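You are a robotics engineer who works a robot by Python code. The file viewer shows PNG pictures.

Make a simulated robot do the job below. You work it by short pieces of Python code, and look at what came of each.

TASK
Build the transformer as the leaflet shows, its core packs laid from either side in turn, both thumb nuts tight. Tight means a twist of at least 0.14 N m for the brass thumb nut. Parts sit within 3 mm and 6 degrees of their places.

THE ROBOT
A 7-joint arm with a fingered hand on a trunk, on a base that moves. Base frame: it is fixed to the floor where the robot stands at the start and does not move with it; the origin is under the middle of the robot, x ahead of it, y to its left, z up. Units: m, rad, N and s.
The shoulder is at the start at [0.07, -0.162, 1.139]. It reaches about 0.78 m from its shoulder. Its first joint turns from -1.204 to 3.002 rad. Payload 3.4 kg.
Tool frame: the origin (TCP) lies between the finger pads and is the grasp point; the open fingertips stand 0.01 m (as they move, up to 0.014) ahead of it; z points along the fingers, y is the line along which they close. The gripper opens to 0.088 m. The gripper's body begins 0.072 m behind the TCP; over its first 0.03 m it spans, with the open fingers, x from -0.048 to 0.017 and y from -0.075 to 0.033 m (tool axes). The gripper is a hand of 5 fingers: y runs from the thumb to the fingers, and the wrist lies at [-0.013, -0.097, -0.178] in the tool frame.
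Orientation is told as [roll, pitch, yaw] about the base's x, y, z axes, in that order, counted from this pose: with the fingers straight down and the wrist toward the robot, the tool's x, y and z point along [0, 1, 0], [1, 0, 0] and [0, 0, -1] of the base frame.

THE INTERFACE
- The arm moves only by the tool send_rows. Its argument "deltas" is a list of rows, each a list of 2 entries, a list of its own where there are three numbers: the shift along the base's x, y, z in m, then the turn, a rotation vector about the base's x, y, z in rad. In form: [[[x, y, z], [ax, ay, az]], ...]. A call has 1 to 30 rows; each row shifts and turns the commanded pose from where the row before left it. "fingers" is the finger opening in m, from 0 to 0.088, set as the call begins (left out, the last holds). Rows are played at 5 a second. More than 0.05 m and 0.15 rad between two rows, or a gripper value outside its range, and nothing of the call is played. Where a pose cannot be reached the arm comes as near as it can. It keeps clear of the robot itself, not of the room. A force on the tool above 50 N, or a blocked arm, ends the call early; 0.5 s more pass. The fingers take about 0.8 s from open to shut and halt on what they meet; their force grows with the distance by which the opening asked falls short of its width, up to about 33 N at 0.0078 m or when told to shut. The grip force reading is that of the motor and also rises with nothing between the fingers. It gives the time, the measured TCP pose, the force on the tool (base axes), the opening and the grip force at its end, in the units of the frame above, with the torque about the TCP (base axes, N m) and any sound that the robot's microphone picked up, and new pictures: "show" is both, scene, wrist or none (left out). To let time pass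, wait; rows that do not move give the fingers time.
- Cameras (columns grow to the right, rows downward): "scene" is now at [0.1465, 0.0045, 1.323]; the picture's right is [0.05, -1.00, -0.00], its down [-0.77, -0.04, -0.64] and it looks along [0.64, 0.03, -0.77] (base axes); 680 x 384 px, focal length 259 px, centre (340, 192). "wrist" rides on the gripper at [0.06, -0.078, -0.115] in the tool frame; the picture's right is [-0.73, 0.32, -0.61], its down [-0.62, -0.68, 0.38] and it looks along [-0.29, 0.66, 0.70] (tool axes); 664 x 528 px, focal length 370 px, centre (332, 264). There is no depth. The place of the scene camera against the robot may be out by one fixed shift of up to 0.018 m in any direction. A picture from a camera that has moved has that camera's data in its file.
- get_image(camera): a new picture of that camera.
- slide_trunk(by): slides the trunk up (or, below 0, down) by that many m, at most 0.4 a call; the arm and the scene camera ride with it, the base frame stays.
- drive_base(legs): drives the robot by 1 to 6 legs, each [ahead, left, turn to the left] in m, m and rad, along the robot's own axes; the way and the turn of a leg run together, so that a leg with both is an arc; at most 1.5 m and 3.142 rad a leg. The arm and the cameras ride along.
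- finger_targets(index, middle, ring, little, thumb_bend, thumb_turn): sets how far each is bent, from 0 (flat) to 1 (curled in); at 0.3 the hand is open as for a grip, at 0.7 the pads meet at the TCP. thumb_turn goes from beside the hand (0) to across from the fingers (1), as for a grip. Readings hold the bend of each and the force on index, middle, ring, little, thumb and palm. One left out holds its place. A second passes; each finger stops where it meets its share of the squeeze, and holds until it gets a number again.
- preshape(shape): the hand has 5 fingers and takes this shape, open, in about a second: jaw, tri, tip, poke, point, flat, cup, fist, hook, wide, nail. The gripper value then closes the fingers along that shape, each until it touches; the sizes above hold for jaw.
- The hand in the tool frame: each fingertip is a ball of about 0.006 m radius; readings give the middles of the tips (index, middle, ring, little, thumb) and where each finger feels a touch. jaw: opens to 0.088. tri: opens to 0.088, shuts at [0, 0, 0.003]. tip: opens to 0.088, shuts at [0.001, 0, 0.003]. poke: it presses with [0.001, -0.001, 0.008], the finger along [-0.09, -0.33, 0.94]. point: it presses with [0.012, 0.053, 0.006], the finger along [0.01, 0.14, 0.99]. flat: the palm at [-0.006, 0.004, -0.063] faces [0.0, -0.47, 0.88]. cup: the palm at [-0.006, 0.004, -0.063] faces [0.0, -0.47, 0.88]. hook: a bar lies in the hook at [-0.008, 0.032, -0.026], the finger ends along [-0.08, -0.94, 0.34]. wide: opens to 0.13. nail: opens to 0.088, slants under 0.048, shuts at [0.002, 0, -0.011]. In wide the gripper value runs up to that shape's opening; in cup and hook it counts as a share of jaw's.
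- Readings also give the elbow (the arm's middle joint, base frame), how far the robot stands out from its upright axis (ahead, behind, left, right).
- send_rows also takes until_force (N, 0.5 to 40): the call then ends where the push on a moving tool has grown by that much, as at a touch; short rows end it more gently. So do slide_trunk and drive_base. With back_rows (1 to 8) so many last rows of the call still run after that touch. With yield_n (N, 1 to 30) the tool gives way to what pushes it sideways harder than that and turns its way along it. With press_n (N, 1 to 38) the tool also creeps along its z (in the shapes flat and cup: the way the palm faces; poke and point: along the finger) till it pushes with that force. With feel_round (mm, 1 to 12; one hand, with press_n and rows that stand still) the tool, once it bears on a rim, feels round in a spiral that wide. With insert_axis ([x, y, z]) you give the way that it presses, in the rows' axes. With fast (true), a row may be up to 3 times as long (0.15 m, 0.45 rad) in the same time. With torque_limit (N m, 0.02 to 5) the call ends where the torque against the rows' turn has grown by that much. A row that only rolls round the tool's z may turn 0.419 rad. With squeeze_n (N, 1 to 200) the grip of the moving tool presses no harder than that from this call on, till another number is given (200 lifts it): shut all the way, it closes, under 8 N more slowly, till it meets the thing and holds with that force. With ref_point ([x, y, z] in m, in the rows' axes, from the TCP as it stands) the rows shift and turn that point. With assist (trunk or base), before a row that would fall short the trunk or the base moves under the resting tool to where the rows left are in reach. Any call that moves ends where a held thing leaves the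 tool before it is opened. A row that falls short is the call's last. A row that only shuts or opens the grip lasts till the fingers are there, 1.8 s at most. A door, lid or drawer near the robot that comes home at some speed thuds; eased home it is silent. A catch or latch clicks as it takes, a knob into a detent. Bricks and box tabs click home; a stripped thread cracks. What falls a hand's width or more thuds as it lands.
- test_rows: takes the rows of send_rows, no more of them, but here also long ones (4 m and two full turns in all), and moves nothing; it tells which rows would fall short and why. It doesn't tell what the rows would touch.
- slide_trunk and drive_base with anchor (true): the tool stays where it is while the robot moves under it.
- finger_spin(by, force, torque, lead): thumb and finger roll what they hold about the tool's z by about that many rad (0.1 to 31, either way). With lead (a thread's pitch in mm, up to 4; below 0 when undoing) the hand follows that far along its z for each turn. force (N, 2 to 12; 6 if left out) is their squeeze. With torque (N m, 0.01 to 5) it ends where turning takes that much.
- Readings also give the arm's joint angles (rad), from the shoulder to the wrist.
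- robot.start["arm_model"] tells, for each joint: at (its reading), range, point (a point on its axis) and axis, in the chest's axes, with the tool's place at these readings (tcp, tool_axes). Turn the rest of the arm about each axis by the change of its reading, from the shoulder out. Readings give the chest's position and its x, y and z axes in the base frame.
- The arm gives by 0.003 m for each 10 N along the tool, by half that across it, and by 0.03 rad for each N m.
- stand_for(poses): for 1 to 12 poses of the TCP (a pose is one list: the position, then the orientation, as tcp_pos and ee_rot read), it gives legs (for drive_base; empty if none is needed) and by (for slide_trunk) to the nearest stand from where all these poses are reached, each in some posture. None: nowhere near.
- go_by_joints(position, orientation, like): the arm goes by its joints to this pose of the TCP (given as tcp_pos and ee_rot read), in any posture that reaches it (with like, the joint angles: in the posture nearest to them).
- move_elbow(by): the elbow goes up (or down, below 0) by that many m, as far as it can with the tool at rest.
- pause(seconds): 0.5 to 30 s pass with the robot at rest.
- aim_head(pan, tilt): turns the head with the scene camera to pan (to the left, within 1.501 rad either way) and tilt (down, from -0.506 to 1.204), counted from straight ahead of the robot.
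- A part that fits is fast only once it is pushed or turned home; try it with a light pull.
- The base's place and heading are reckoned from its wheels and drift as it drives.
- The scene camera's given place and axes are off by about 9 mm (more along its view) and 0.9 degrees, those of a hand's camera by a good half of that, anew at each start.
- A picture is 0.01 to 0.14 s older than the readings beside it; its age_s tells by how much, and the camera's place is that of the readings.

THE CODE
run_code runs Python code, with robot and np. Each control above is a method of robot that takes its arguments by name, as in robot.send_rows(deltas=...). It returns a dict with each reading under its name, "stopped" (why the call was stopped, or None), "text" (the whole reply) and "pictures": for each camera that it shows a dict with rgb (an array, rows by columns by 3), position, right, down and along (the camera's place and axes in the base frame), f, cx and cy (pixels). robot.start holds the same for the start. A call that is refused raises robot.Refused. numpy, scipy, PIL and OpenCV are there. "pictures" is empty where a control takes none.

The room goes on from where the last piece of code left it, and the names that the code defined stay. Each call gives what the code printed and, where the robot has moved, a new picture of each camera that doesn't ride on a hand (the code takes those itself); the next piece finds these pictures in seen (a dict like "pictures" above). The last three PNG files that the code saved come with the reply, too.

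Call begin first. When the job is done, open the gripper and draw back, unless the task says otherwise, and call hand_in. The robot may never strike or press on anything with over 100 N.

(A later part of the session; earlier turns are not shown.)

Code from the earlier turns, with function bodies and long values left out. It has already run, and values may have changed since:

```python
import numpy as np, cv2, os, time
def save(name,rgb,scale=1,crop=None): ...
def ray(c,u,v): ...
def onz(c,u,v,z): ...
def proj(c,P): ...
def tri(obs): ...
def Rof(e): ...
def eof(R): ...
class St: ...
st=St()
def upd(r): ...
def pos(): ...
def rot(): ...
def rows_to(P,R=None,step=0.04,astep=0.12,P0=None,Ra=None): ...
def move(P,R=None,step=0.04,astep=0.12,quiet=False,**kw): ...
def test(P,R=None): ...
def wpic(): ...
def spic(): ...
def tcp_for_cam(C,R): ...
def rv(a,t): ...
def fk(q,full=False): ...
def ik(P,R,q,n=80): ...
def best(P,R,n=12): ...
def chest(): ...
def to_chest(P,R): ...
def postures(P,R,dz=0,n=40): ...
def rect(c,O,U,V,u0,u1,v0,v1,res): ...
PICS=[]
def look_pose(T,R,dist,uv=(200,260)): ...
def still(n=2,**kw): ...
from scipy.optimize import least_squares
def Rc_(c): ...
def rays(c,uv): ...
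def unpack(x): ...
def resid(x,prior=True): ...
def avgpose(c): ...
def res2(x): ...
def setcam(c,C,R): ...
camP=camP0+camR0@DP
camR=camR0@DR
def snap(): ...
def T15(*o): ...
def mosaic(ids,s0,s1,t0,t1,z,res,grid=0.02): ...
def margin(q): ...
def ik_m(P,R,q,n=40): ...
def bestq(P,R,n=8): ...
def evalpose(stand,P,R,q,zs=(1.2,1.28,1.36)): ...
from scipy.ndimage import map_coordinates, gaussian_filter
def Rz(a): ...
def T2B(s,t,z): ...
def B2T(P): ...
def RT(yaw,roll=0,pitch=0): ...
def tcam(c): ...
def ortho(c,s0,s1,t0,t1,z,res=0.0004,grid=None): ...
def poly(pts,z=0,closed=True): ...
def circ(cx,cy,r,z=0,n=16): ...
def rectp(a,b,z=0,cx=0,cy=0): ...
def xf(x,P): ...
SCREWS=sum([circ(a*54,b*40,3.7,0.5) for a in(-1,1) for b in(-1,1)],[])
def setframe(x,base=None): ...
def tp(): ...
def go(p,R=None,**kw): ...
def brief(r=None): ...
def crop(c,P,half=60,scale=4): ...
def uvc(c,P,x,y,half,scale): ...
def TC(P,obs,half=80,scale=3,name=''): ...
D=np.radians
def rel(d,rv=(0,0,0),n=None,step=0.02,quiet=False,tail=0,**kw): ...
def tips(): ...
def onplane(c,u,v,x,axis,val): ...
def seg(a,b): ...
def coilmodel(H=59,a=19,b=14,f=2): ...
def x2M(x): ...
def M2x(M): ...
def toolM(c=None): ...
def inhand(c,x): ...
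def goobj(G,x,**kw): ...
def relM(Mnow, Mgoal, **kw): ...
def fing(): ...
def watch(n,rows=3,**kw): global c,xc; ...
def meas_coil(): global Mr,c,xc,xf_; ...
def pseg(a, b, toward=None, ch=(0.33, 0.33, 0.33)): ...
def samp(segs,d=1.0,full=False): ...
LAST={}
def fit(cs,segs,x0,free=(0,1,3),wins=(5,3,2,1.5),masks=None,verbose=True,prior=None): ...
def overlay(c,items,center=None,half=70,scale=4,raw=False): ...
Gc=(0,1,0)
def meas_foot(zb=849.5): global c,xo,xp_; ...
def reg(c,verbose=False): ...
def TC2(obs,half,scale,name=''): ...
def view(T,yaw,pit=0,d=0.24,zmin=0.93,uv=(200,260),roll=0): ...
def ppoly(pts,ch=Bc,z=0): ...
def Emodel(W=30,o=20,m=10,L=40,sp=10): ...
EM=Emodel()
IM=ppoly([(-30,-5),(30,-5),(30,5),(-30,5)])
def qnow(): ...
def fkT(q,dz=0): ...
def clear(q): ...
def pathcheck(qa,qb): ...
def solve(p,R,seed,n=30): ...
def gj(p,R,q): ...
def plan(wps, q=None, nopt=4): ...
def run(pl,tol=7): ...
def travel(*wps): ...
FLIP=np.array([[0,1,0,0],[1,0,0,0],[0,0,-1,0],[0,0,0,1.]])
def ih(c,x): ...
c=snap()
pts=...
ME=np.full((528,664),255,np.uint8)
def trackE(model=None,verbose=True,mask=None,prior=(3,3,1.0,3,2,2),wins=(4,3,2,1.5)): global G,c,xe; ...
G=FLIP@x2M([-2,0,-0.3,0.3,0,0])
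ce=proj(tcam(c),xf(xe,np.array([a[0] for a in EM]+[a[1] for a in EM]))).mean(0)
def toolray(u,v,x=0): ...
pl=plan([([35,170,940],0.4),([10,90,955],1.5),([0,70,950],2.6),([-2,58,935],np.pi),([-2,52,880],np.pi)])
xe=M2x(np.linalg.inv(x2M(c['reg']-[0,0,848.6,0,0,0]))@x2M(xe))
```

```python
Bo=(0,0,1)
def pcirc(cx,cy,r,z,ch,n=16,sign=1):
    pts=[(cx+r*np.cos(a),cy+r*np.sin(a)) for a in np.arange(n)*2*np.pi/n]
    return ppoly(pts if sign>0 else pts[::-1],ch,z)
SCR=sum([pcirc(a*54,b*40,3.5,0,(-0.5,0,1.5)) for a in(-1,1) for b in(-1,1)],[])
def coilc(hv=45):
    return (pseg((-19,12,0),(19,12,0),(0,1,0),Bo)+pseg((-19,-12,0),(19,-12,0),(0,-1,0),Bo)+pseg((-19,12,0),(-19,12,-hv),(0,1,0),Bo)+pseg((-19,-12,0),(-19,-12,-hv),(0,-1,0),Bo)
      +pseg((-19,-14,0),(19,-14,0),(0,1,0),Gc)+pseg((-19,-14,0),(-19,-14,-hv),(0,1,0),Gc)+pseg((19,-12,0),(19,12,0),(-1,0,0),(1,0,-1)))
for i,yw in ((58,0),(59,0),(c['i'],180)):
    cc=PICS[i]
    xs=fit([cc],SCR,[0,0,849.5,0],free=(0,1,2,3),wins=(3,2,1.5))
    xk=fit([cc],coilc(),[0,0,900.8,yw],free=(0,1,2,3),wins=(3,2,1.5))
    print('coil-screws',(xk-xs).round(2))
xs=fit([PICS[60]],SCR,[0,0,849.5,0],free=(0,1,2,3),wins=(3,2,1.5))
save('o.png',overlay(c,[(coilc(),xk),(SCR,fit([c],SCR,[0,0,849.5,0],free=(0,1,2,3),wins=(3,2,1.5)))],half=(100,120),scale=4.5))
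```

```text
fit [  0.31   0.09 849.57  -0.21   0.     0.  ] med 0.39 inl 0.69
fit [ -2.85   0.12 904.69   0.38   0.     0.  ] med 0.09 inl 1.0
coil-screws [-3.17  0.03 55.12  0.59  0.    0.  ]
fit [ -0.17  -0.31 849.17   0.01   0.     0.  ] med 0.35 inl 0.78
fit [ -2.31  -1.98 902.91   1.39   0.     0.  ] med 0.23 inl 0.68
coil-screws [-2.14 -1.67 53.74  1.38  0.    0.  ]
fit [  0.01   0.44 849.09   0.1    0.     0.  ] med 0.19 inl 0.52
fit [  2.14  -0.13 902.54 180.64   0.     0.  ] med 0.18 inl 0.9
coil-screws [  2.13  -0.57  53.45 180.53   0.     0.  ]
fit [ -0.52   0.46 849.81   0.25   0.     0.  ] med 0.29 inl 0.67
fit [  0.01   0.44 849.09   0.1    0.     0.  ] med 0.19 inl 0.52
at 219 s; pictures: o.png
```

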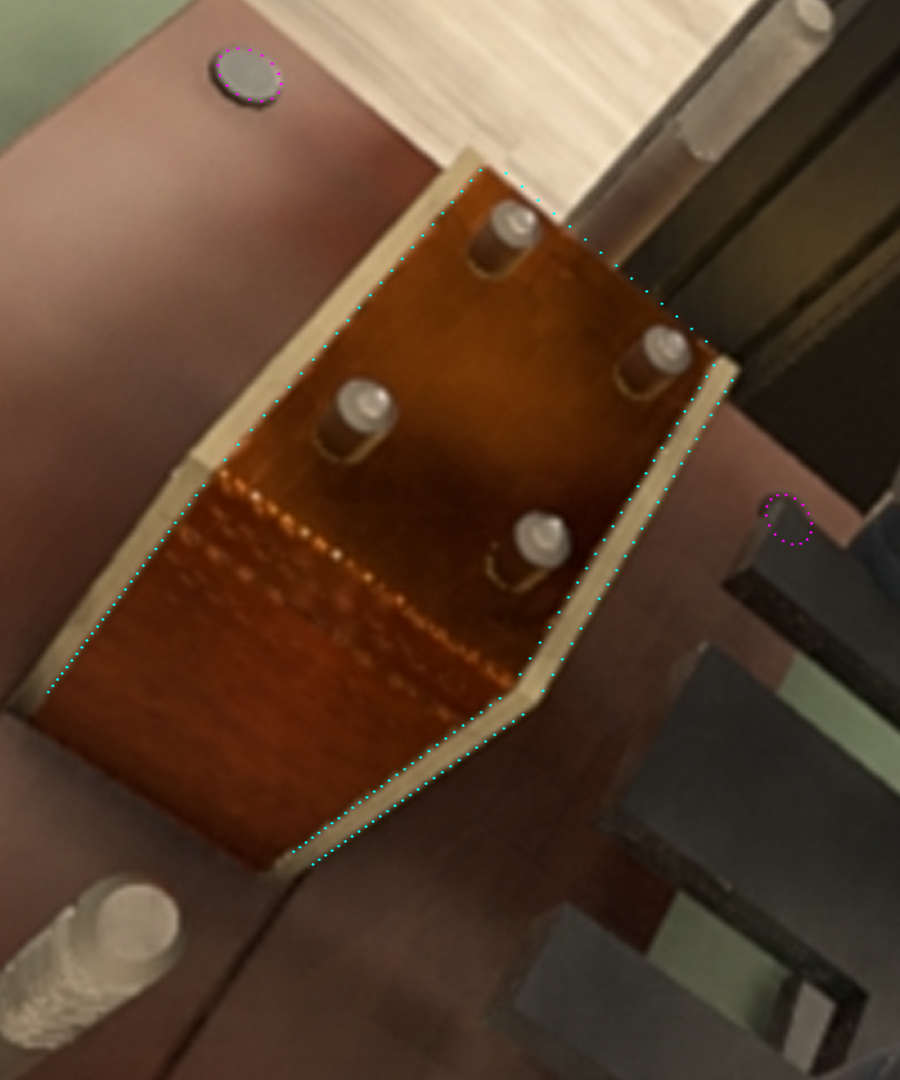

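```python
def place(segs,x):
    M=x2M(x); R=M[:3,:3];t=M[:3,3]
    return [(R@s[0]+t,R@s[1]+t,None if len(s)<3 or s[2] is None else R@s[2],np.ones(3)/3 if len(s)<3 else s[3]) for s in segs]
def detect(c,P,T,W,CH,win,mask=None):
    if 'g' not in c: c['g']=gaussian_filter(c['rgb'].astype(float),(0.5,0.5,0))
    pol=np.abs(W).sum(1)>0
    uv=proj(c,P/1000);tv=proj(c,(P+0.1*T)/1000)-uv;tv/=np.linalg.norm(tv,axis=1)[:,None];nv=np.c_[-tv[:,1],tv[:,0]]
    sg=np.sign(((proj(c,(P+0.1*W)/1000)-uv)*nv).sum(1))
    o=np.arange(-win-0.5,win+0.51,0.25); pr=0
    for k in(-1,0,1):
        q=uv[:,None]+o[None,:,None]*nv[:,None]+k*tv[:,None]
        pr=pr+np.stack([map_coordinates(c['g'][...,ch],[q[...,1],q[...,0]],order=1,mode='nearest') for ch in range(3)],-1)/3
    df=pr[:,4:]-pr[:,:-4]
    g=np.where(pol[:,None],1.7*sg[:,None]*(df*CH[:,None]).sum(-1),np.linalg.norm(df,axis=-1));oo=o[2:-2]
    k=np.argmax(g*np.exp(-0.5*(oo/win)**2),1); k=np.clip(k,1,len(oo)-2); ii=np.arange(len(k))
    for _ in range(3): k=np.clip(k+np.where(g[ii,k+1]>g[ii,k],1,np.where(g[ii,k-1]>g[ii,k],-1,0)),1,len(oo)-2)
    a,b,cc=g[ii,k-1],g[ii,k],g[ii,k+1]; ok=(b>=a)&(b>=cc)&(b>4)&(uv[:,0]>3)&(uv[:,0]<660)&(uv[:,1]>3)&(uv[:,1]<524)
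    off=oo[k]+0.25*np.clip(0.5*(a-cc)/(a-2*b+cc-1e-9),-1,1)
    if mask is not None: ok&=mask[np.clip(uv[:,1].astype(int),0,527),np.clip(uv[:,0].astype(int),0,663)]>0
    return ok,uv+off[:,None]*nv,nv,np.sqrt(np.clip(b,0,20)/20)
def fit2(cs,fn,p0,sig,wins=(3,2,1.5),masks=None):
    p=np.array(p0,float);p0=p.copy();sig=np.array(sig,float);cs=[c if 'raw' not in c else tcam(c) for c in cs]
    IDX=[]
    for ci in range(len(cs)):
        sg=fn(p,ci);I=[];F=[]
        for j,s_ in enumerate(sg):
            L=np.linalg.norm(s_[1]-s_[0]); m=0.8/L if L>4 else 0; n=max(1,int(L*(1-2*m)))
            I+=[j]*n;F+=list(m+(np.arange(n)+.5)/n*(1-2*m))
        IDX.append((np.array(I),np.array(F)[:,None]))
    def pts(p,ci,full=False):
        sg=fn(p,ci);I,F=IDX[ci];A=np.array([s_[0] for s_ in sg])[I];B=np.array([s_[1] for s_ in sg])[I];P=A+(B-A)*F
        if not full: return P
        return P,(B-A)/np.linalg.norm(B-A,axis=1)[:,None],np.array([np.zeros(3) if s_[2] is None else s_[2] for s_ in sg])[I],np.array([s_[3] for s_ in sg])[I]
    for win in wins:
        obs=[detect(c,*pts(p,ci,True),win,None if masks is None else masks[ci]) for ci,c in enumerate(cs)]
        def f(y):
            r=np.concatenate([(((proj(c,pts(y,ci)/1000)-tg)*nv).sum(1)*wg)[ok] for ci,(c,(ok,tg,nv,wg)) in enumerate(zip(cs,obs))])
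            k=max(0.3,win/5); r=np.sign(r)*np.sqrt(np.log1p((r/k)**2))*k/0.3/2
            return np.r_[r,(y-p0)/sig]
        s=least_squares(f,p,max_nfev=15);p=s.x
    LAST['med']=np.median(np.abs(s.fun[:-len(p)]))*0.6; LAST['sd']=np.sqrt(np.diag(np.linalg.inv(s.jac.T@s.jac)))
    return p
def coilc(a=19,b=14,f=2,hv=45,ac=None):
    ac=a if ac is None else ac; bi=b-f
    return (pseg((-a,bi,0),(a,bi,0),(0,1,0),Bo)+pseg((-a,-bi,0),(a,-bi,0),(0,-1,0),Bo)+pseg((-a,bi,0),(-a,bi,-hv),(0,1,0),Bo)+pseg((-a,-bi,0),(-a,-bi,-hv),(0,-1,0),Bo)
      +pseg((-a,-b,0),(a,-b,0),(0,1,0),Gc)+pseg((-a,-b,0),(-a,-b,-hv),(0,1,0),Gc)+pseg((ac,-bi,0),(ac,bi,0),(-1,0,0),(1,0,-1)))
def scr(r=3.75,A=54,B=40): return sum([pcirc(a*A,b*B,r,0,(-0.5,0,1.5),12) for a in(-1,1) for b in(-1,1)],[])
def pins(r=2,z=5.5): return sum([pcirc(a*11,b*7.5,r,z,(-0.3,0,1.3),8) for a in(-1,1) for b in(-1,1)],[])
def edges(z=0): return pseg((-63,50,z),(63,50,z),(0,-1,0),(1,-1,0))+pseg((-63,-50,z),(63,-50,z),(0,1,0),(1,-1,0))
cs=[PICS[58],PICS[59],PICS[60],c]; yws=[0,0,None,180]
def fn(p,ci):
    r,A,B,zs,a,b,f,cs_,ct,cz,cy,pr,pz=p[:13]; o=p[13+4*ci:17+4*ci]
    sg=place(scr(r,A,B),[0,0,zs,0])+place(pins(pr,pz),[cs_,ct,cz,cy])
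    if yws[ci] is not None:
        m=coilc(a,b,f)
        if ci==1: m=m[:4]+m[6:]
        sg+=place(m,[cs_,ct,cz,cy+yws[ci]])
    return place(sg,o)
p=fit2(cs,fn,[3.75,54,40,849.3,19,14.2,2,-0.2,-0.3,900.8,0,2,5]+[0]*16,[1,1,1,1,1,1,1,1,1,1,1,1,1]+[0.5,0.5,0.5,0.1]*4)
print(p[:13].round(2),LAST['med']);print(LAST['sd'][:13].round(2));print(p[13:].reshape(4,4).round(2))
save('o.png',np.hstack([overlay(cs[i],[(fn(p,i),[0,0,0,0])],center=proj(tcam(cs[i]),[0,0,0.88]),half=(90,110),scale=4) for i in(0,3)]))
```

```text
[  3.33  53.93  39.96 849.53  19.1   14.33   1.97   0.02  -0.29 900.21   0.68   2.12   5.09] 0.12680354685659295
[0.04 0.1  0.08 0.39 0.06 0.04 0.03 0.08 0.07 0.33 0.08 0.05 0.11]
[[ 0.25  0.17  0.16 -0.08]
 [-0.33 -0.3  -0.39  0.06]
 [-0.23  0.34  0.24  0.02]
 [ 0.26  0.37 -0.1   0.06]]
at 219 s; pictures: o.png
```

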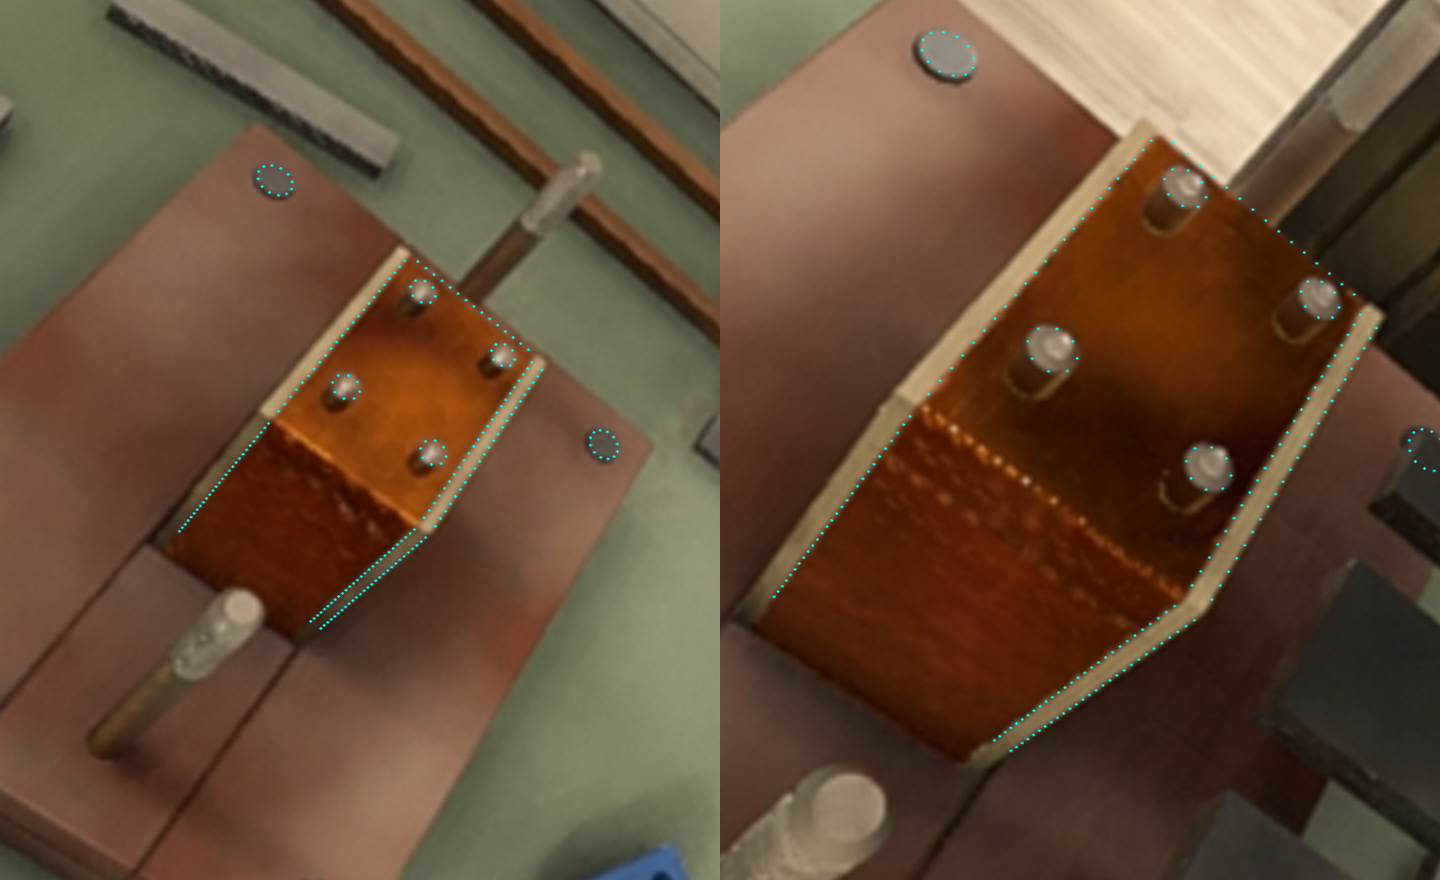

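```python
KP=[0.0,-0.3,900.2,0.68]; ZB=848.5
def refmodel(side,hv=45):
    return place(scr(3.35),[0,0,849.5,0])+place(pins(2.1,5.1),KP)+place(coilc(19.1,14.33,2,hv),[KP[0],KP[1],KP[2],KP[3]+(180 if side=='L' else 0)])
def regc(c,side,hv=45,mask=None):
    x=fit([c],refmodel(side,hv),[0,0,0,0],free=(0,1,2,3),wins=(4,3,2,1.5),verbose=False,masks=[mask],prior=(1,1,0.7,0.3,1,1))
    Mi=np.linalg.inv(x2M(x)); T=tcam(c); A=Mi[:3,:3]
    T['position']=A@T['position']+Mi[:3,3]/1000
    for k in('right','down','along'): T[k]=A@T[k]
    c['reg']=x; c['TM']=Mi@toolM(c); c['q']=(LAST['med'],LAST['inl']); return x
def wrap(a): return (a+180)%360-180
def measE(side,hv=45,refit=True,mask=None,show=True):
    global c,xe,G
    c=snap(); x=regc(c,side,hv,ME)
    xp=M2x(c['TM']@G)
    xe=fit([c],EM,xp,free=range(6),wins=(3,2,1.5),verbose=False,masks=[ME if mask is None else mask],prior=(1.5,1.5,0.3,1.5,1,1)) if refit else xp
    print('reg',x[:4].round(2),np.round(c['q'],2),'pred',xp.round(2),'E',xe.round(2),round(LAST['inl'],2))
    if show: save('o.png',overlay(c,[(EM,xe),(refmodel(side,hv),[0,0,0,0])],center=(280,320),half=(140,140),scale=3.2))
    return xe
G=FLIP@x2M([-2.15,0.1,-0.5,0.38,0.9,-0.1])
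relM(x2M(xe),x2M([-0.5,43,862,180.68,0,0]),tail=2,until_force=4)
measE('L')
```

```text
p [ -2.4  44.5 862.8] e [  -1.1   -0.2 -179.8] F [ 0.4 -0.7 -0.8] M [-0.02 -0.02  0.03] w 0.0533 g 11.9 ff [5.7, 5.0, 0.0, 0.0, 10.9, 0.1] 
reg [ 1.28  1.16  0.24 -0.08] [0.19 0.99] pred [  -2.02   42.42  862.47 -179.38   -0.19   -0.26] E [  -2.01   42.2   862.43 -179.81    0.48    0.06] 0.63
at 221 s; pictures: scene, o.png
```

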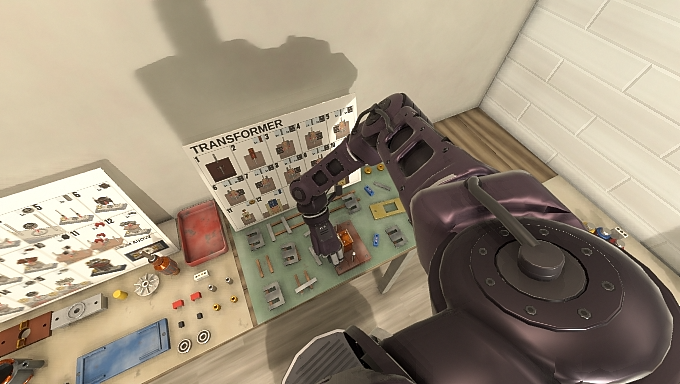

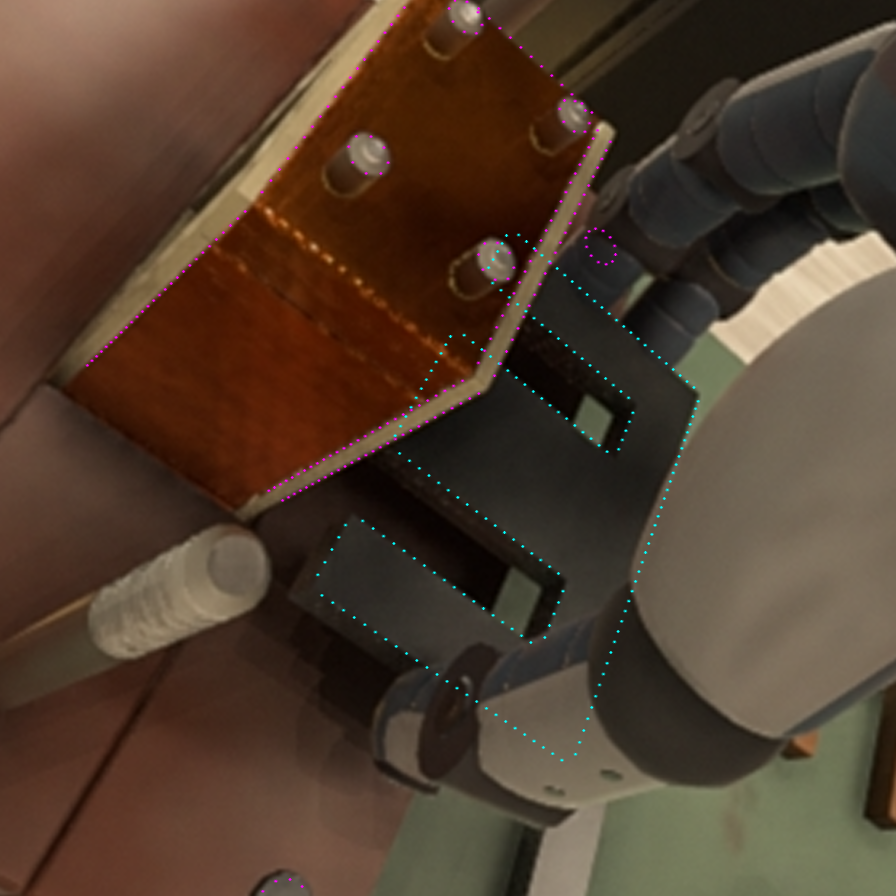

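```python
def axis_s(t): return KP[0]-np.sin(D(KP[3]))*(t-KP[1])
def alignE(side,t,z,hv=45,n=5,tol=0.25):
    yw=KP[3]+(180 if side=='L' else 0)
    for k in range(n):
        sgn=1 if side=='L' else -1
        tip=(x2M(xe)@[0,21.67,0,1]); es=tip[0]-axis_s(tip[1]); ey=wrap(xe[3]-yw)
        print('  tip err %.2f yaw err %.2f'%(es,ey))
        if abs(es)<tol and abs(ey)<0.6 and abs(xe[1]-t)<1.2 and abs(xe[2]-z)<0.7: return True
        goal=x2M([axis_s(t),t,z,yw if abs(ey)>0.4 else xe[3],xe[4] if abs(xe[4])<1 else 0,xe[5] if abs(xe[5])<0.7 else 0])
        relM(x2M(xe),goal,tail=2,quiet=True); measE(side,hv)
    return False
print(alignE('L',39,859.5))
```

```text
tip err -1.69 yaw err -0.49
reg [ 0.86  1.22  0.85 -0.07] [0.21 1.  ] pred [  -0.17   39.69  860.47 -178.69   -0.3    -0.32] E [  -0.16   39.52  860.43 -179.23    0.42   -0.07] 0.65
  tip err 0.35 yaw err 0.09
reg [ 0.45  1.14 -0.19  0.02] [0.16 0.98] pred [  -0.39   39.3   859.48 -178.69   -0.36   -0.33] E [  -0.32   39.56  859.44 -179.06   -0.6    -0.07] 0.58
  tip err 0.25 yaw err 0.26
reg [ 0.54  1.02  1.1  -0.01] [0.18 0.98] pred [  -0.58   38.59  859.04 -178.68   -0.32   -0.45] E [  -0.5    38.8   859.   -179.14   -0.66   -0.2 ] 0.58
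  tip err 0.03 yaw err 0.18
True
at 223 s; pictures: scene, o.png
```

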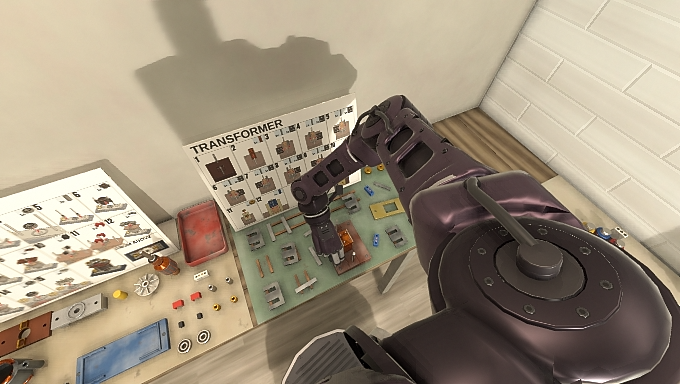

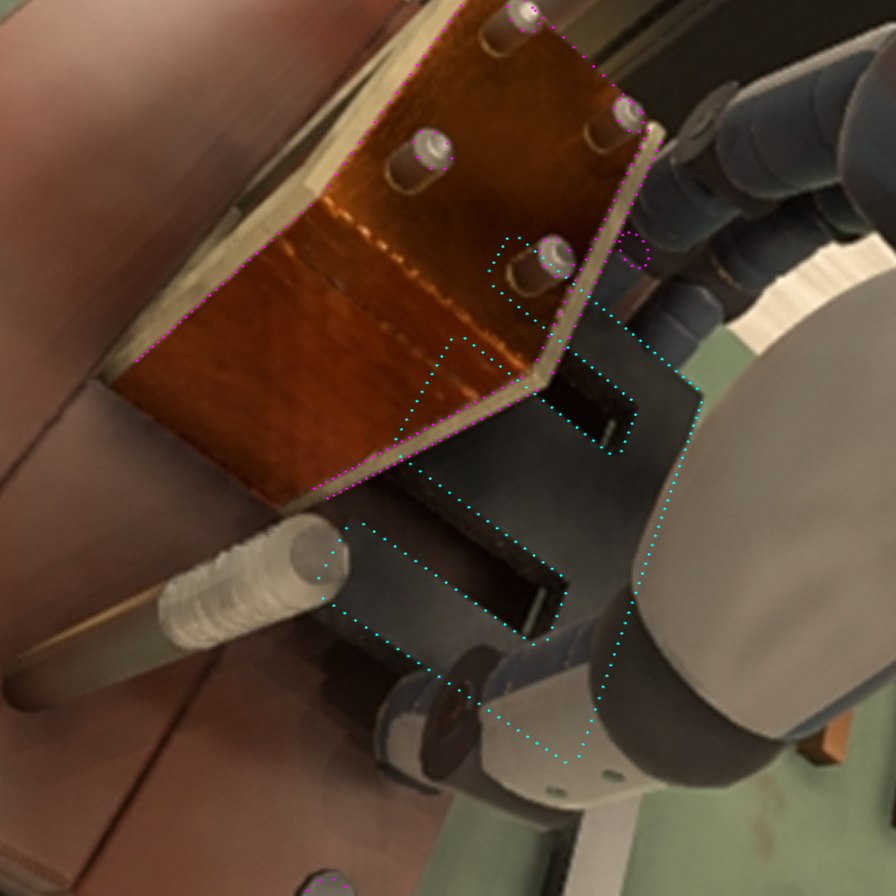

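```python
def advance(side,d,f=2.5,step=1.0):
    sg=-1 if side=='L' else 1
    return rel([-sg*d*np.sin(D(KP[3])),sg*d,0],n=min(30,max(1,int(abs(d)/step))),until_force=f)
advance('L',9); still(2); measE('L')
```

```text
p [ -0.9  30.2 860.4] e [  -1.3   -0.3 -179.1] F [0.2 0.5 0. ] M [ 0.02 -0.    0.01] w 0.0544 g 11.9 ff [5.2, 5.8, 0.0, 0.0, 10.7, 0.0] 
reg [ 2.06  0.66  0.79 -0.71] [0.2  0.85] pred [  -0.73   28.95  859.16 -177.96   -0.3    -0.31] E [  -0.66   29.37  859.2  -178.25   -1.48   -0.5 ] 0.42
at 226 s; pictures: scene, o.png
```

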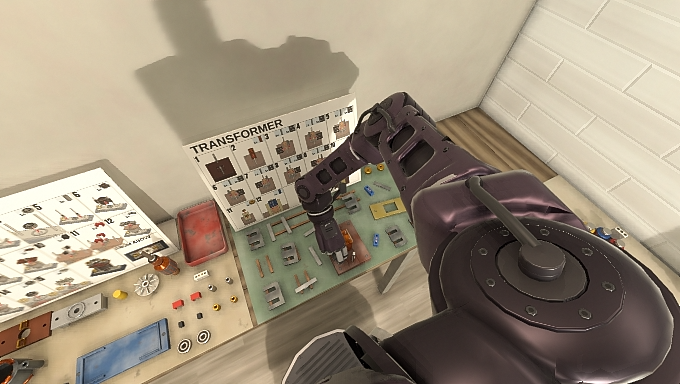

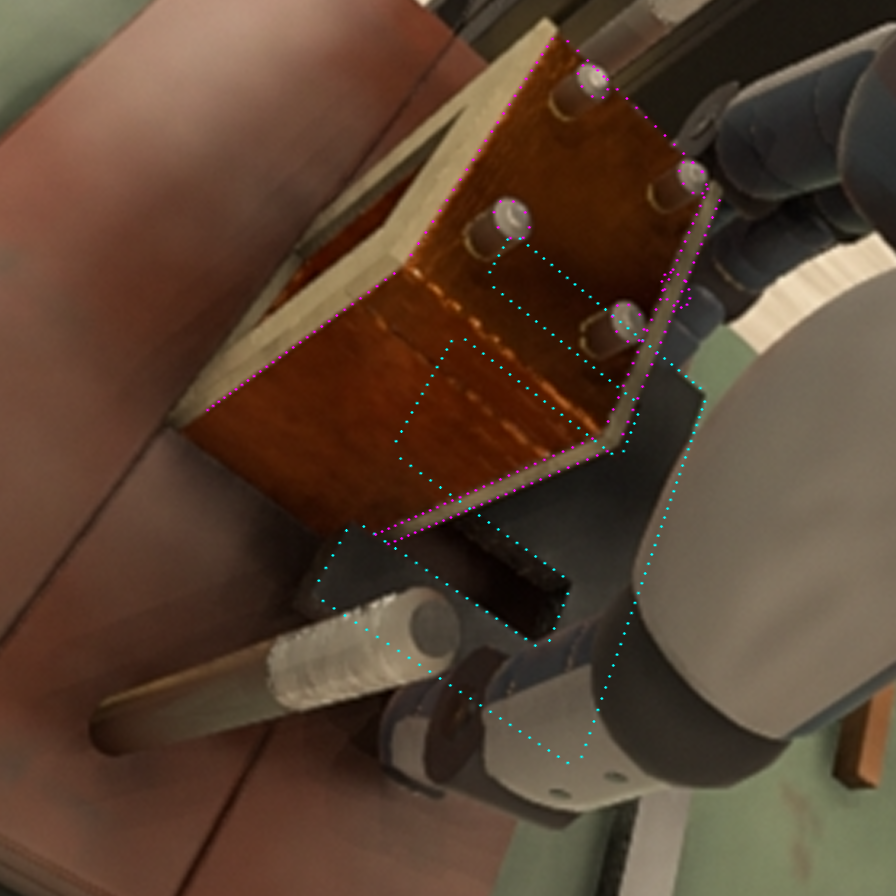

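```python
advance('L',9)
rel([0,0,-4],n=4,until_force=2.5); 
print(tips()[[0,1,4]])
c=snap(); save('o.png',overlay(c,[],center=(280,320),half=(140,140),scale=3,raw=True))
```

```text
p [ -0.2  21.1 859.3] e [  -1.3   -0.3 -179.1] F [-0.8  0.1 -0.4] M [ 0.04 -0.02 -0.03] w 0.0544 g 12.4 ff [5.7, 5.9, 0.0, 0.0, 10.4, 0.1] 
p [ -0.4  20.4 859. ] e [  -1.3   -0.3 -179.1] F [-0.4 -0.1 -0.4] M [-0.01 -0.02 -0.01] w 0.0542 g 11.9 ff [5.4, 5.5, 0.1, 0.0, 11.0, 0.0] stopped in row 4: the force on the tool changed by as much as was asked; the commanded pose now lies on the row's line, as far along as the tool got
[[-32.2099  13.3139 854.6452]
 [-32.2142  26.7793 856.4405]
 [ 35.3703  21.4837 854.795 ]]
at 230 s; pictures: scene, o.png
```

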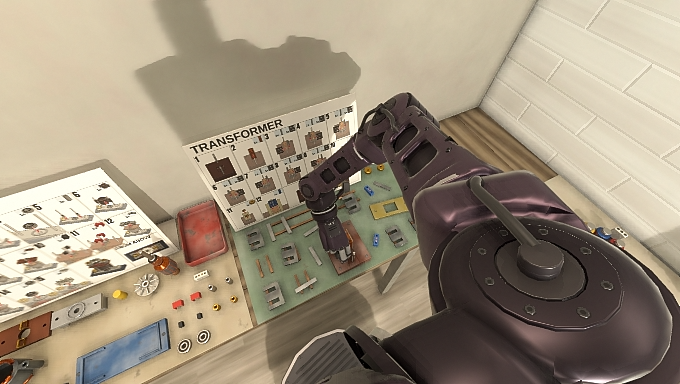

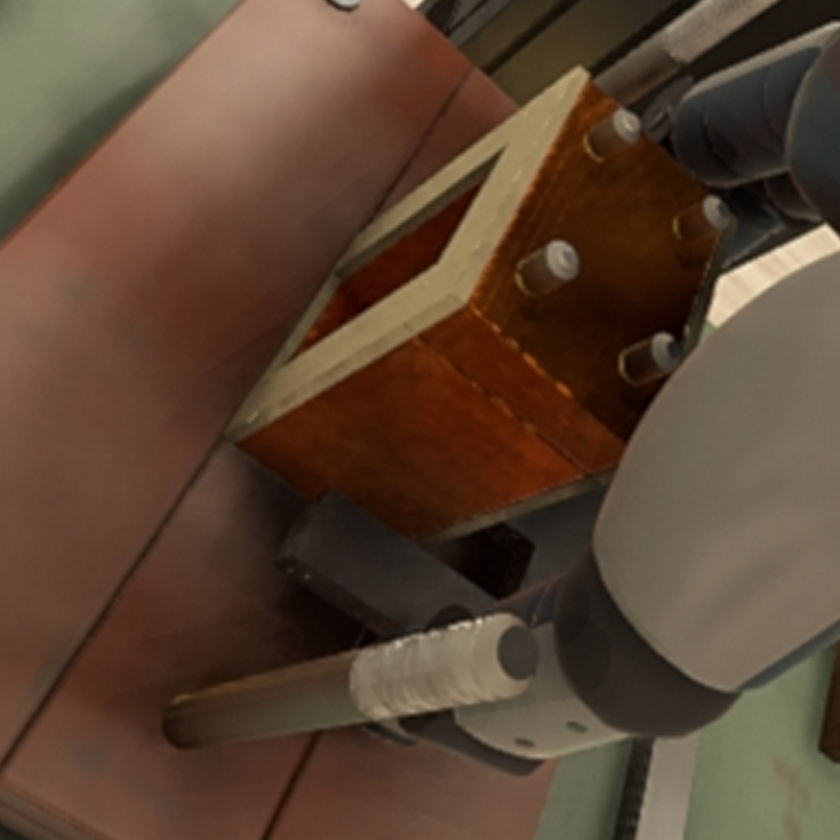

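```python
rel([0,0,0.7],quiet=True)
still(4,fingers=0.067); brief()
rel([0,6,12],until_force=4)
rel([0,28,0],until_force=4)
upd(robot.preshape(shape='tip')); still(3,fingers=0.03); fing()
c=snap(); regc(c,'L',30)
xe=fit([c],EM,[0,20,ZB+6,180.7],free=(0,1,3),wins=(4,3,2,1.5))
save('o.png',overlay(c,[(EM,xe),(refmodel('L'),[0,0,0,0])],center=(230,280),half=(150,150),scale=3))
```

```text
p [ -0.2  21.2 857.5] e [  -1.3   -0.2 -179.1] F [ 0.5  0.2 -0.5] M [ 0.04 -0.04 -0.02] w 0.0678 g 0.1 ff [0.0, 0.1, 0.0, 0.0, 0.1, 0.1] 
p [ -0.5  26.6 870.2] e [  -1.3   -0.2 -179.1] F [ 0.6 -0.2  0.5] M [0.03 0.02 0.02] w 0.0678 g 0.2 ff [0.0, 0.1, 0.0, 0.0, 0.0, 0.0] 
p [ -0.3  55.1 870. ] e [  -1.1   -0.3 -179.1] F [-0.6 -1.  -0.3] M [-0.04  0.06 -0.03] w 0.0678 g 0.1 ff [0.0, 0.0, 0.0, 0.1, 0.0, 0.0] 
tips [[0.1, 19.9, 4.8], [-7.3, -2.7, -40.3], [0.4, -22.7, 1.9]] touch [] bend [0.56, 0.93, 0.95, 0.96, 0.56, 1.0]
fit [  0.01  19.78 854.5  180.77   0.     0.  ] med 0.1 inl 0.48
at 237 s; pictures: scene, o.png
```

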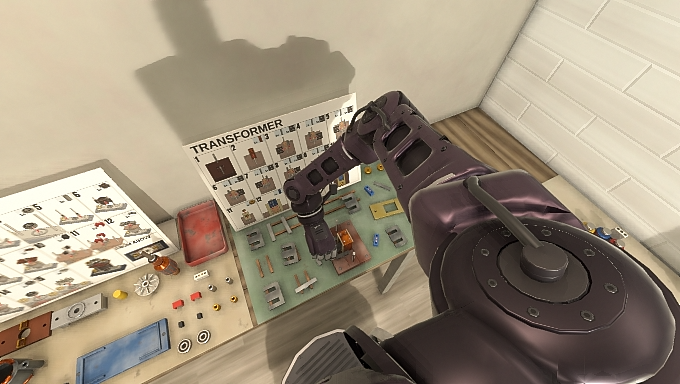

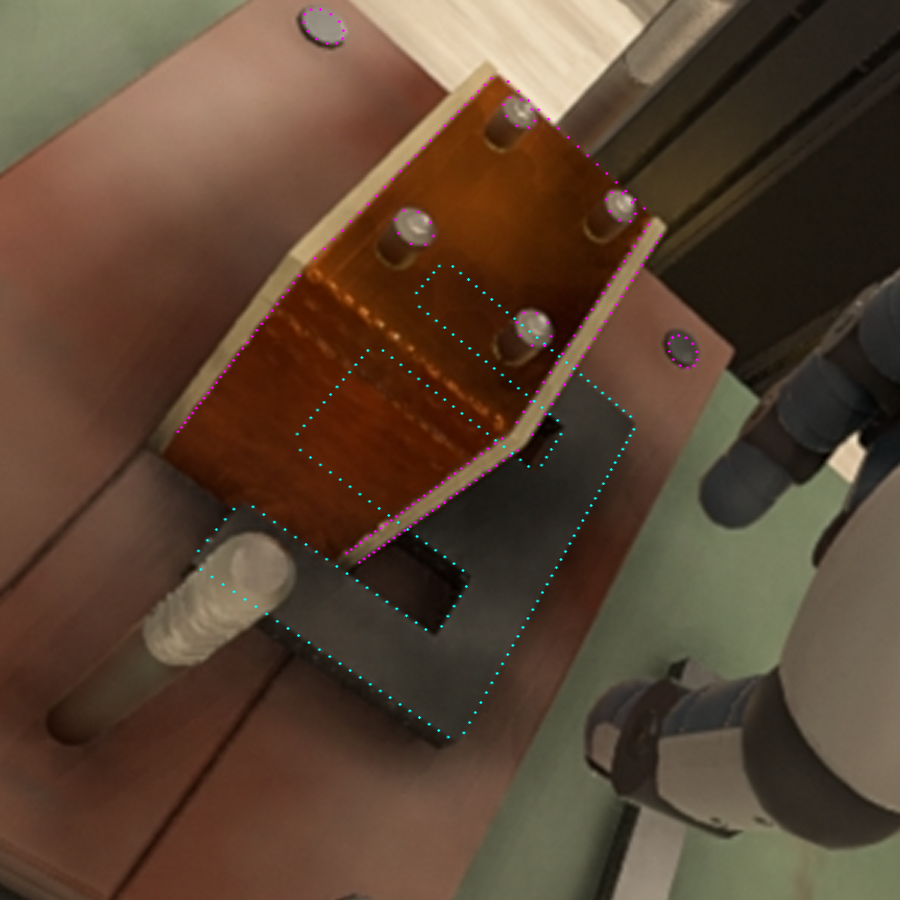

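```python
def hand(side,hv=30,mask=None):
    global c
    c=snap(); regc(c,side,hv,mask); x=M2x(c['TM']@FLIP); return x
def handto(side,p,roll=0,hv=30,**kw):
    # move the tool to p in picture-registered fixture coordinates (uses the last picture c)
    goal=x2M([p[0],p[1],p[2],KP[3]+(180 if side=='L' else 0),roll,0])@FLIP
    return relM(c['TM'],goal,**kw)
handto('L',[0,47.5,861],tail=1,until_force=3)
rel([0,0,-4],n=4,until_force=2); rel([0,0,0.8],tail=1)
print(hand('L').round(2))
d=c['TM'][1,3]-33
advance('L',d,f=3.5); still(1)
print(hand('L').round(2))
ESP=[EM[i] for i in(0,1,11,9,8,4,3)]
xe=fit([c],EM,[0,9,ZB+6,180.7],free=(0,1,3),wins=(5,4,3,2,1.5))
save('o.png',overlay(c,[(EM,xe),(refmodel('L'),[0,0,0,0])],center=(260,320),half=(150,150),scale=3))
```

```text
p [  1.9  47.3 861.8] e [  -0.1   -0.1 -179.7] F [ 0.4 -0.1 -0.6] M [ 0.03  0.04 -0.05] w 0.0286 g 0.1 ff [0.1, 0.0, 0.0, 0.0, 0.0, 0.0] 
p [  2.   48.  858.4] e [   0.1   -0.1 -179.7] F [-0.5  0.5  1.3] M [ 0.01  0.03 -0.01] w 0.0295 g 0.1 ff [0.1, 0.0, 0.0, 0.0, 0.0, 0.0] stopped in row 4: the force on the tool changed by as much as was asked; the commanded pose now lies on the row's line, as far along as the tool got
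p [  2.2  47.9 858. ] e [   0.1   -0.1 -179.6] F [-0.1  0.2 -0.2] M [0.02 0.03 0.02] w 0.0296 g 0.0 ff [0.1, 0.0, 0.1, 0.0, 0.1, 0.1] 
[  -0.19   47.33  858.84 -179.01    0.02   -0.06]
p [  1.1  35.  858.8] e [  -0.1   -0.1 -179.7] F [0.4 0.7 0.6] M [-0.   -0.01 -0.04] w 0.0294 g 0.1 ff [0.3, 0.0, 0.1, 0.0, 0.2, 0.1] 
[   0.07   33.74  858.87 -178.98    0.08   -0.06]
fit [ -0.62   9.29 854.5  183.72   0.     0.  ] med 0.33 inl 0.26
at 244 s; pictures: scene, o.png
```

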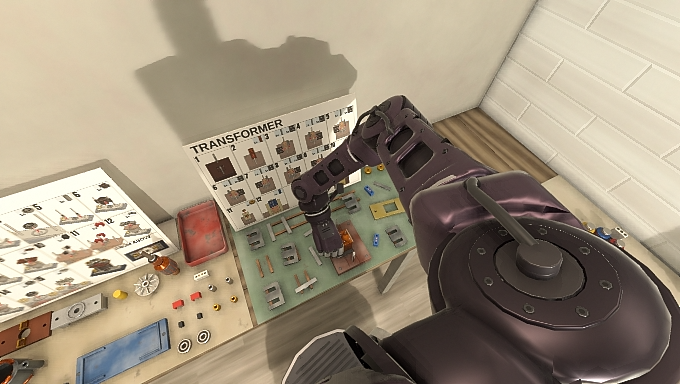

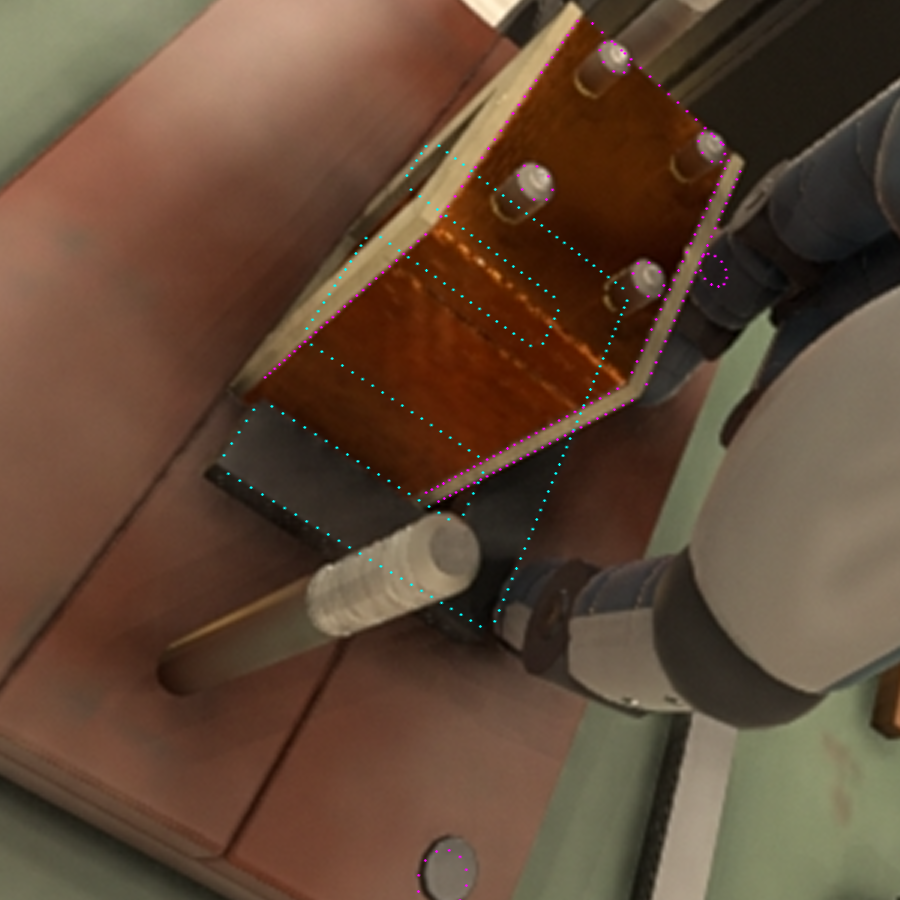

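```python
advance('L',3.0,f=3); still(1)
rel([0,22,12],tail=2)
def survey(side,hv=30,update=True):
    # fit picture offset (screws) and coil pose together
    global c
    c=snap()
    def fn(p,ci):
        k=[p[4],p[5],900.2,p[6]]
        return place(place(scr(3.35),[0,0,849.5,0])+place(pins(2.1,5.1),k)+place(coilc(19.1,14.33,2,hv),[k[0],k[1],k[2],k[3]+(180 if side=='L' else 0)]),p[:4])
    p=fit2([c],fn,[0,0,0,0,KP[0],KP[1],KP[3]],[1.5,1.5,0.8,0.3,0.5,0.5,0.8],wins=(5,3,2,1.5),masks=[ME])
    print('pic',p[:4].round(2),'coil',p[4:].round(2),round(LAST['med'],2))
    Mi=np.linalg.inv(x2M(p[:4])); T=tcam(c); A=Mi[:3,:3]
    T['position']=A@T['position']+Mi[:3,3]/1000
    for k in('right','down','along'): T[k]=A@T[k]
    c['TM']=Mi@toolM(c)
    if update: KP[0],KP[1],KP[3]=p[4:]
survey('L')
xe=fit([c],[EM[i] for i in(0,11,10,9)],[0,6.5,ZB+6,180.7],free=(0,1,3),wins=(4,3,2,1.5))
save('o.png',overlay(c,[(EM,xe),(refmodel('L'),[0,0,0,0])],center=(220,300),half=(150,150),scale=3))
```

```text
p [  2.7  31.5 858.7] e [   0.1   -0.1 -179.7] F [-0.6  0.8  0.1] M [0.02 0.03 0.04] w 0.0294 g 0.1 ff [0.2, 0.0, 0.0, 0.1, 0.1, 0.1] 
p [  2.6  53.9 872. ] e [   0.1    0.  -179.7] F [-0.2 -0.5 -0.7] M [ 0.03 -0.01  0.  ] w 0.0294 g 0.1 ff [0.0, 0.0, 0.0, 0.1, 0.0, 0.0] 
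pic [ 0.64  0.77  0.85 -0.08] coil [ 0.68 -0.44  0.21] 0.13
fit [  0.91   6.68 854.5  180.39   0.     0.  ] med 0.09 inl 0.82
at 246 s; pictures: scene, o.png
```

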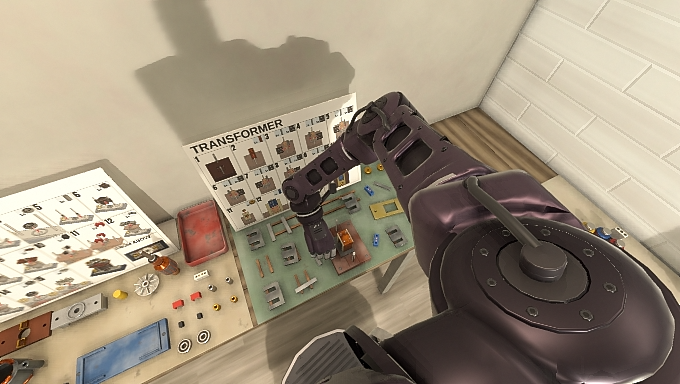

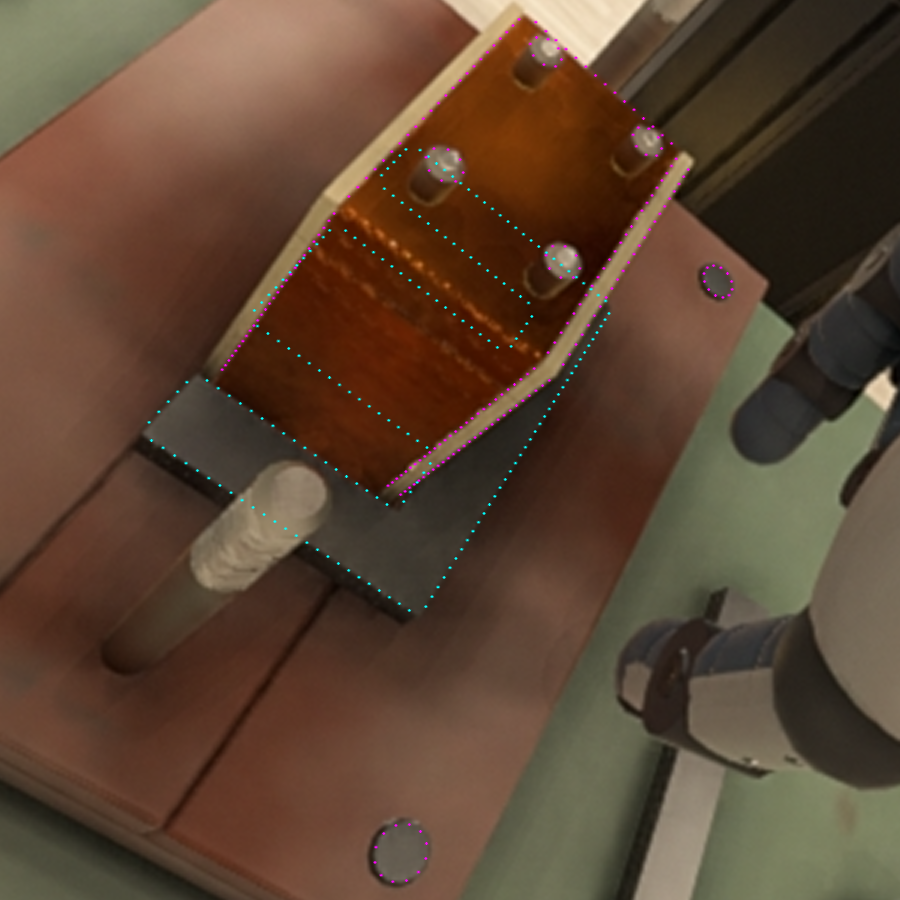

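```python
OLD=[PICS[i] for i in range(14)]
II={}
for n,x0,ids in (('I4',[13,83,832,5.5],(2,3,4,5,8,12)),('I3',[85,58,832,-79],(2,3,5,8,12)),('I5',[-50,136,837,-84],(3,4,5,11,12)),('I2',[137,124,837,4],(2,3,6,8)),('I1',[132,172,832,0],(3,4,6,12)),('I6',[133,-207,832,35],(0,1)),('I7',[257,-203,832,-83],(0,1))):
    II[n]=fit([PICS[i] for i in ids],IM,x0,free=(0,1,2,3),wins=(5,3,2,1.5))
still(1,fingers=0.072)
travel(([0,65,940],np.pi),([10,75,955],1.5),([13,83,930],0.5),([13,83,865],D(5.5)))
still(); c=snap(); xi=fit([c],IM,II['I4'],free=(0,1,3)); fit([c],IM,xi,free=(0,1,2,3))
save('o.png',overlay(c,[(IM,xi)],half=120,scale=3))
```

```text
fit [ 14.25  84.06 829.79   6.32   0.     0.  ] med 0.09 inl 0.97
fit [ 89.24  58.48 830.05 -78.22   0.     0.  ] med 0.16 inl 0.98
fit [-50.14 136.06 837.36 -84.18   0.     0.  ] med 0.19 inl 0.83
fit [135.68 124.73 837.26   5.08   0.     0.  ] med 0.16 inl 0.91
fit [136.43 172.38 829.97  -0.11   0.     0.  ] med 0.08 inl 1.0
fit [ 135.86 -207.05  830.19   37.82    0.      0.  ] med 0.19 inl 1.0
fit [ 264.27 -202.24  830.33  -82.38    0.      0.  ] med 0.09 inl 1.0
p [ 12.7  83.  864.7] e [ 0.2 -0.1  5.6] F [ 0.1  0.3 -0.6] M [ 0.02 -0.    0.01] w 0.0735 g 0.0 ff [0.0, 0.0, 0.0, 0.0, 0.1, 0.0] 
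[-0.229  0.546 -0.478  1.918 -0.143 -0.995  0.909]
fit [ 14.66  84.12 829.79   6.26   0.     0.  ] med 0.07 inl 1.0
fit [ 14.41  84.28 830.3    6.27   0.     0.  ] med 0.05 inl 1.0
at 258 s; pictures: scene, o.png
```

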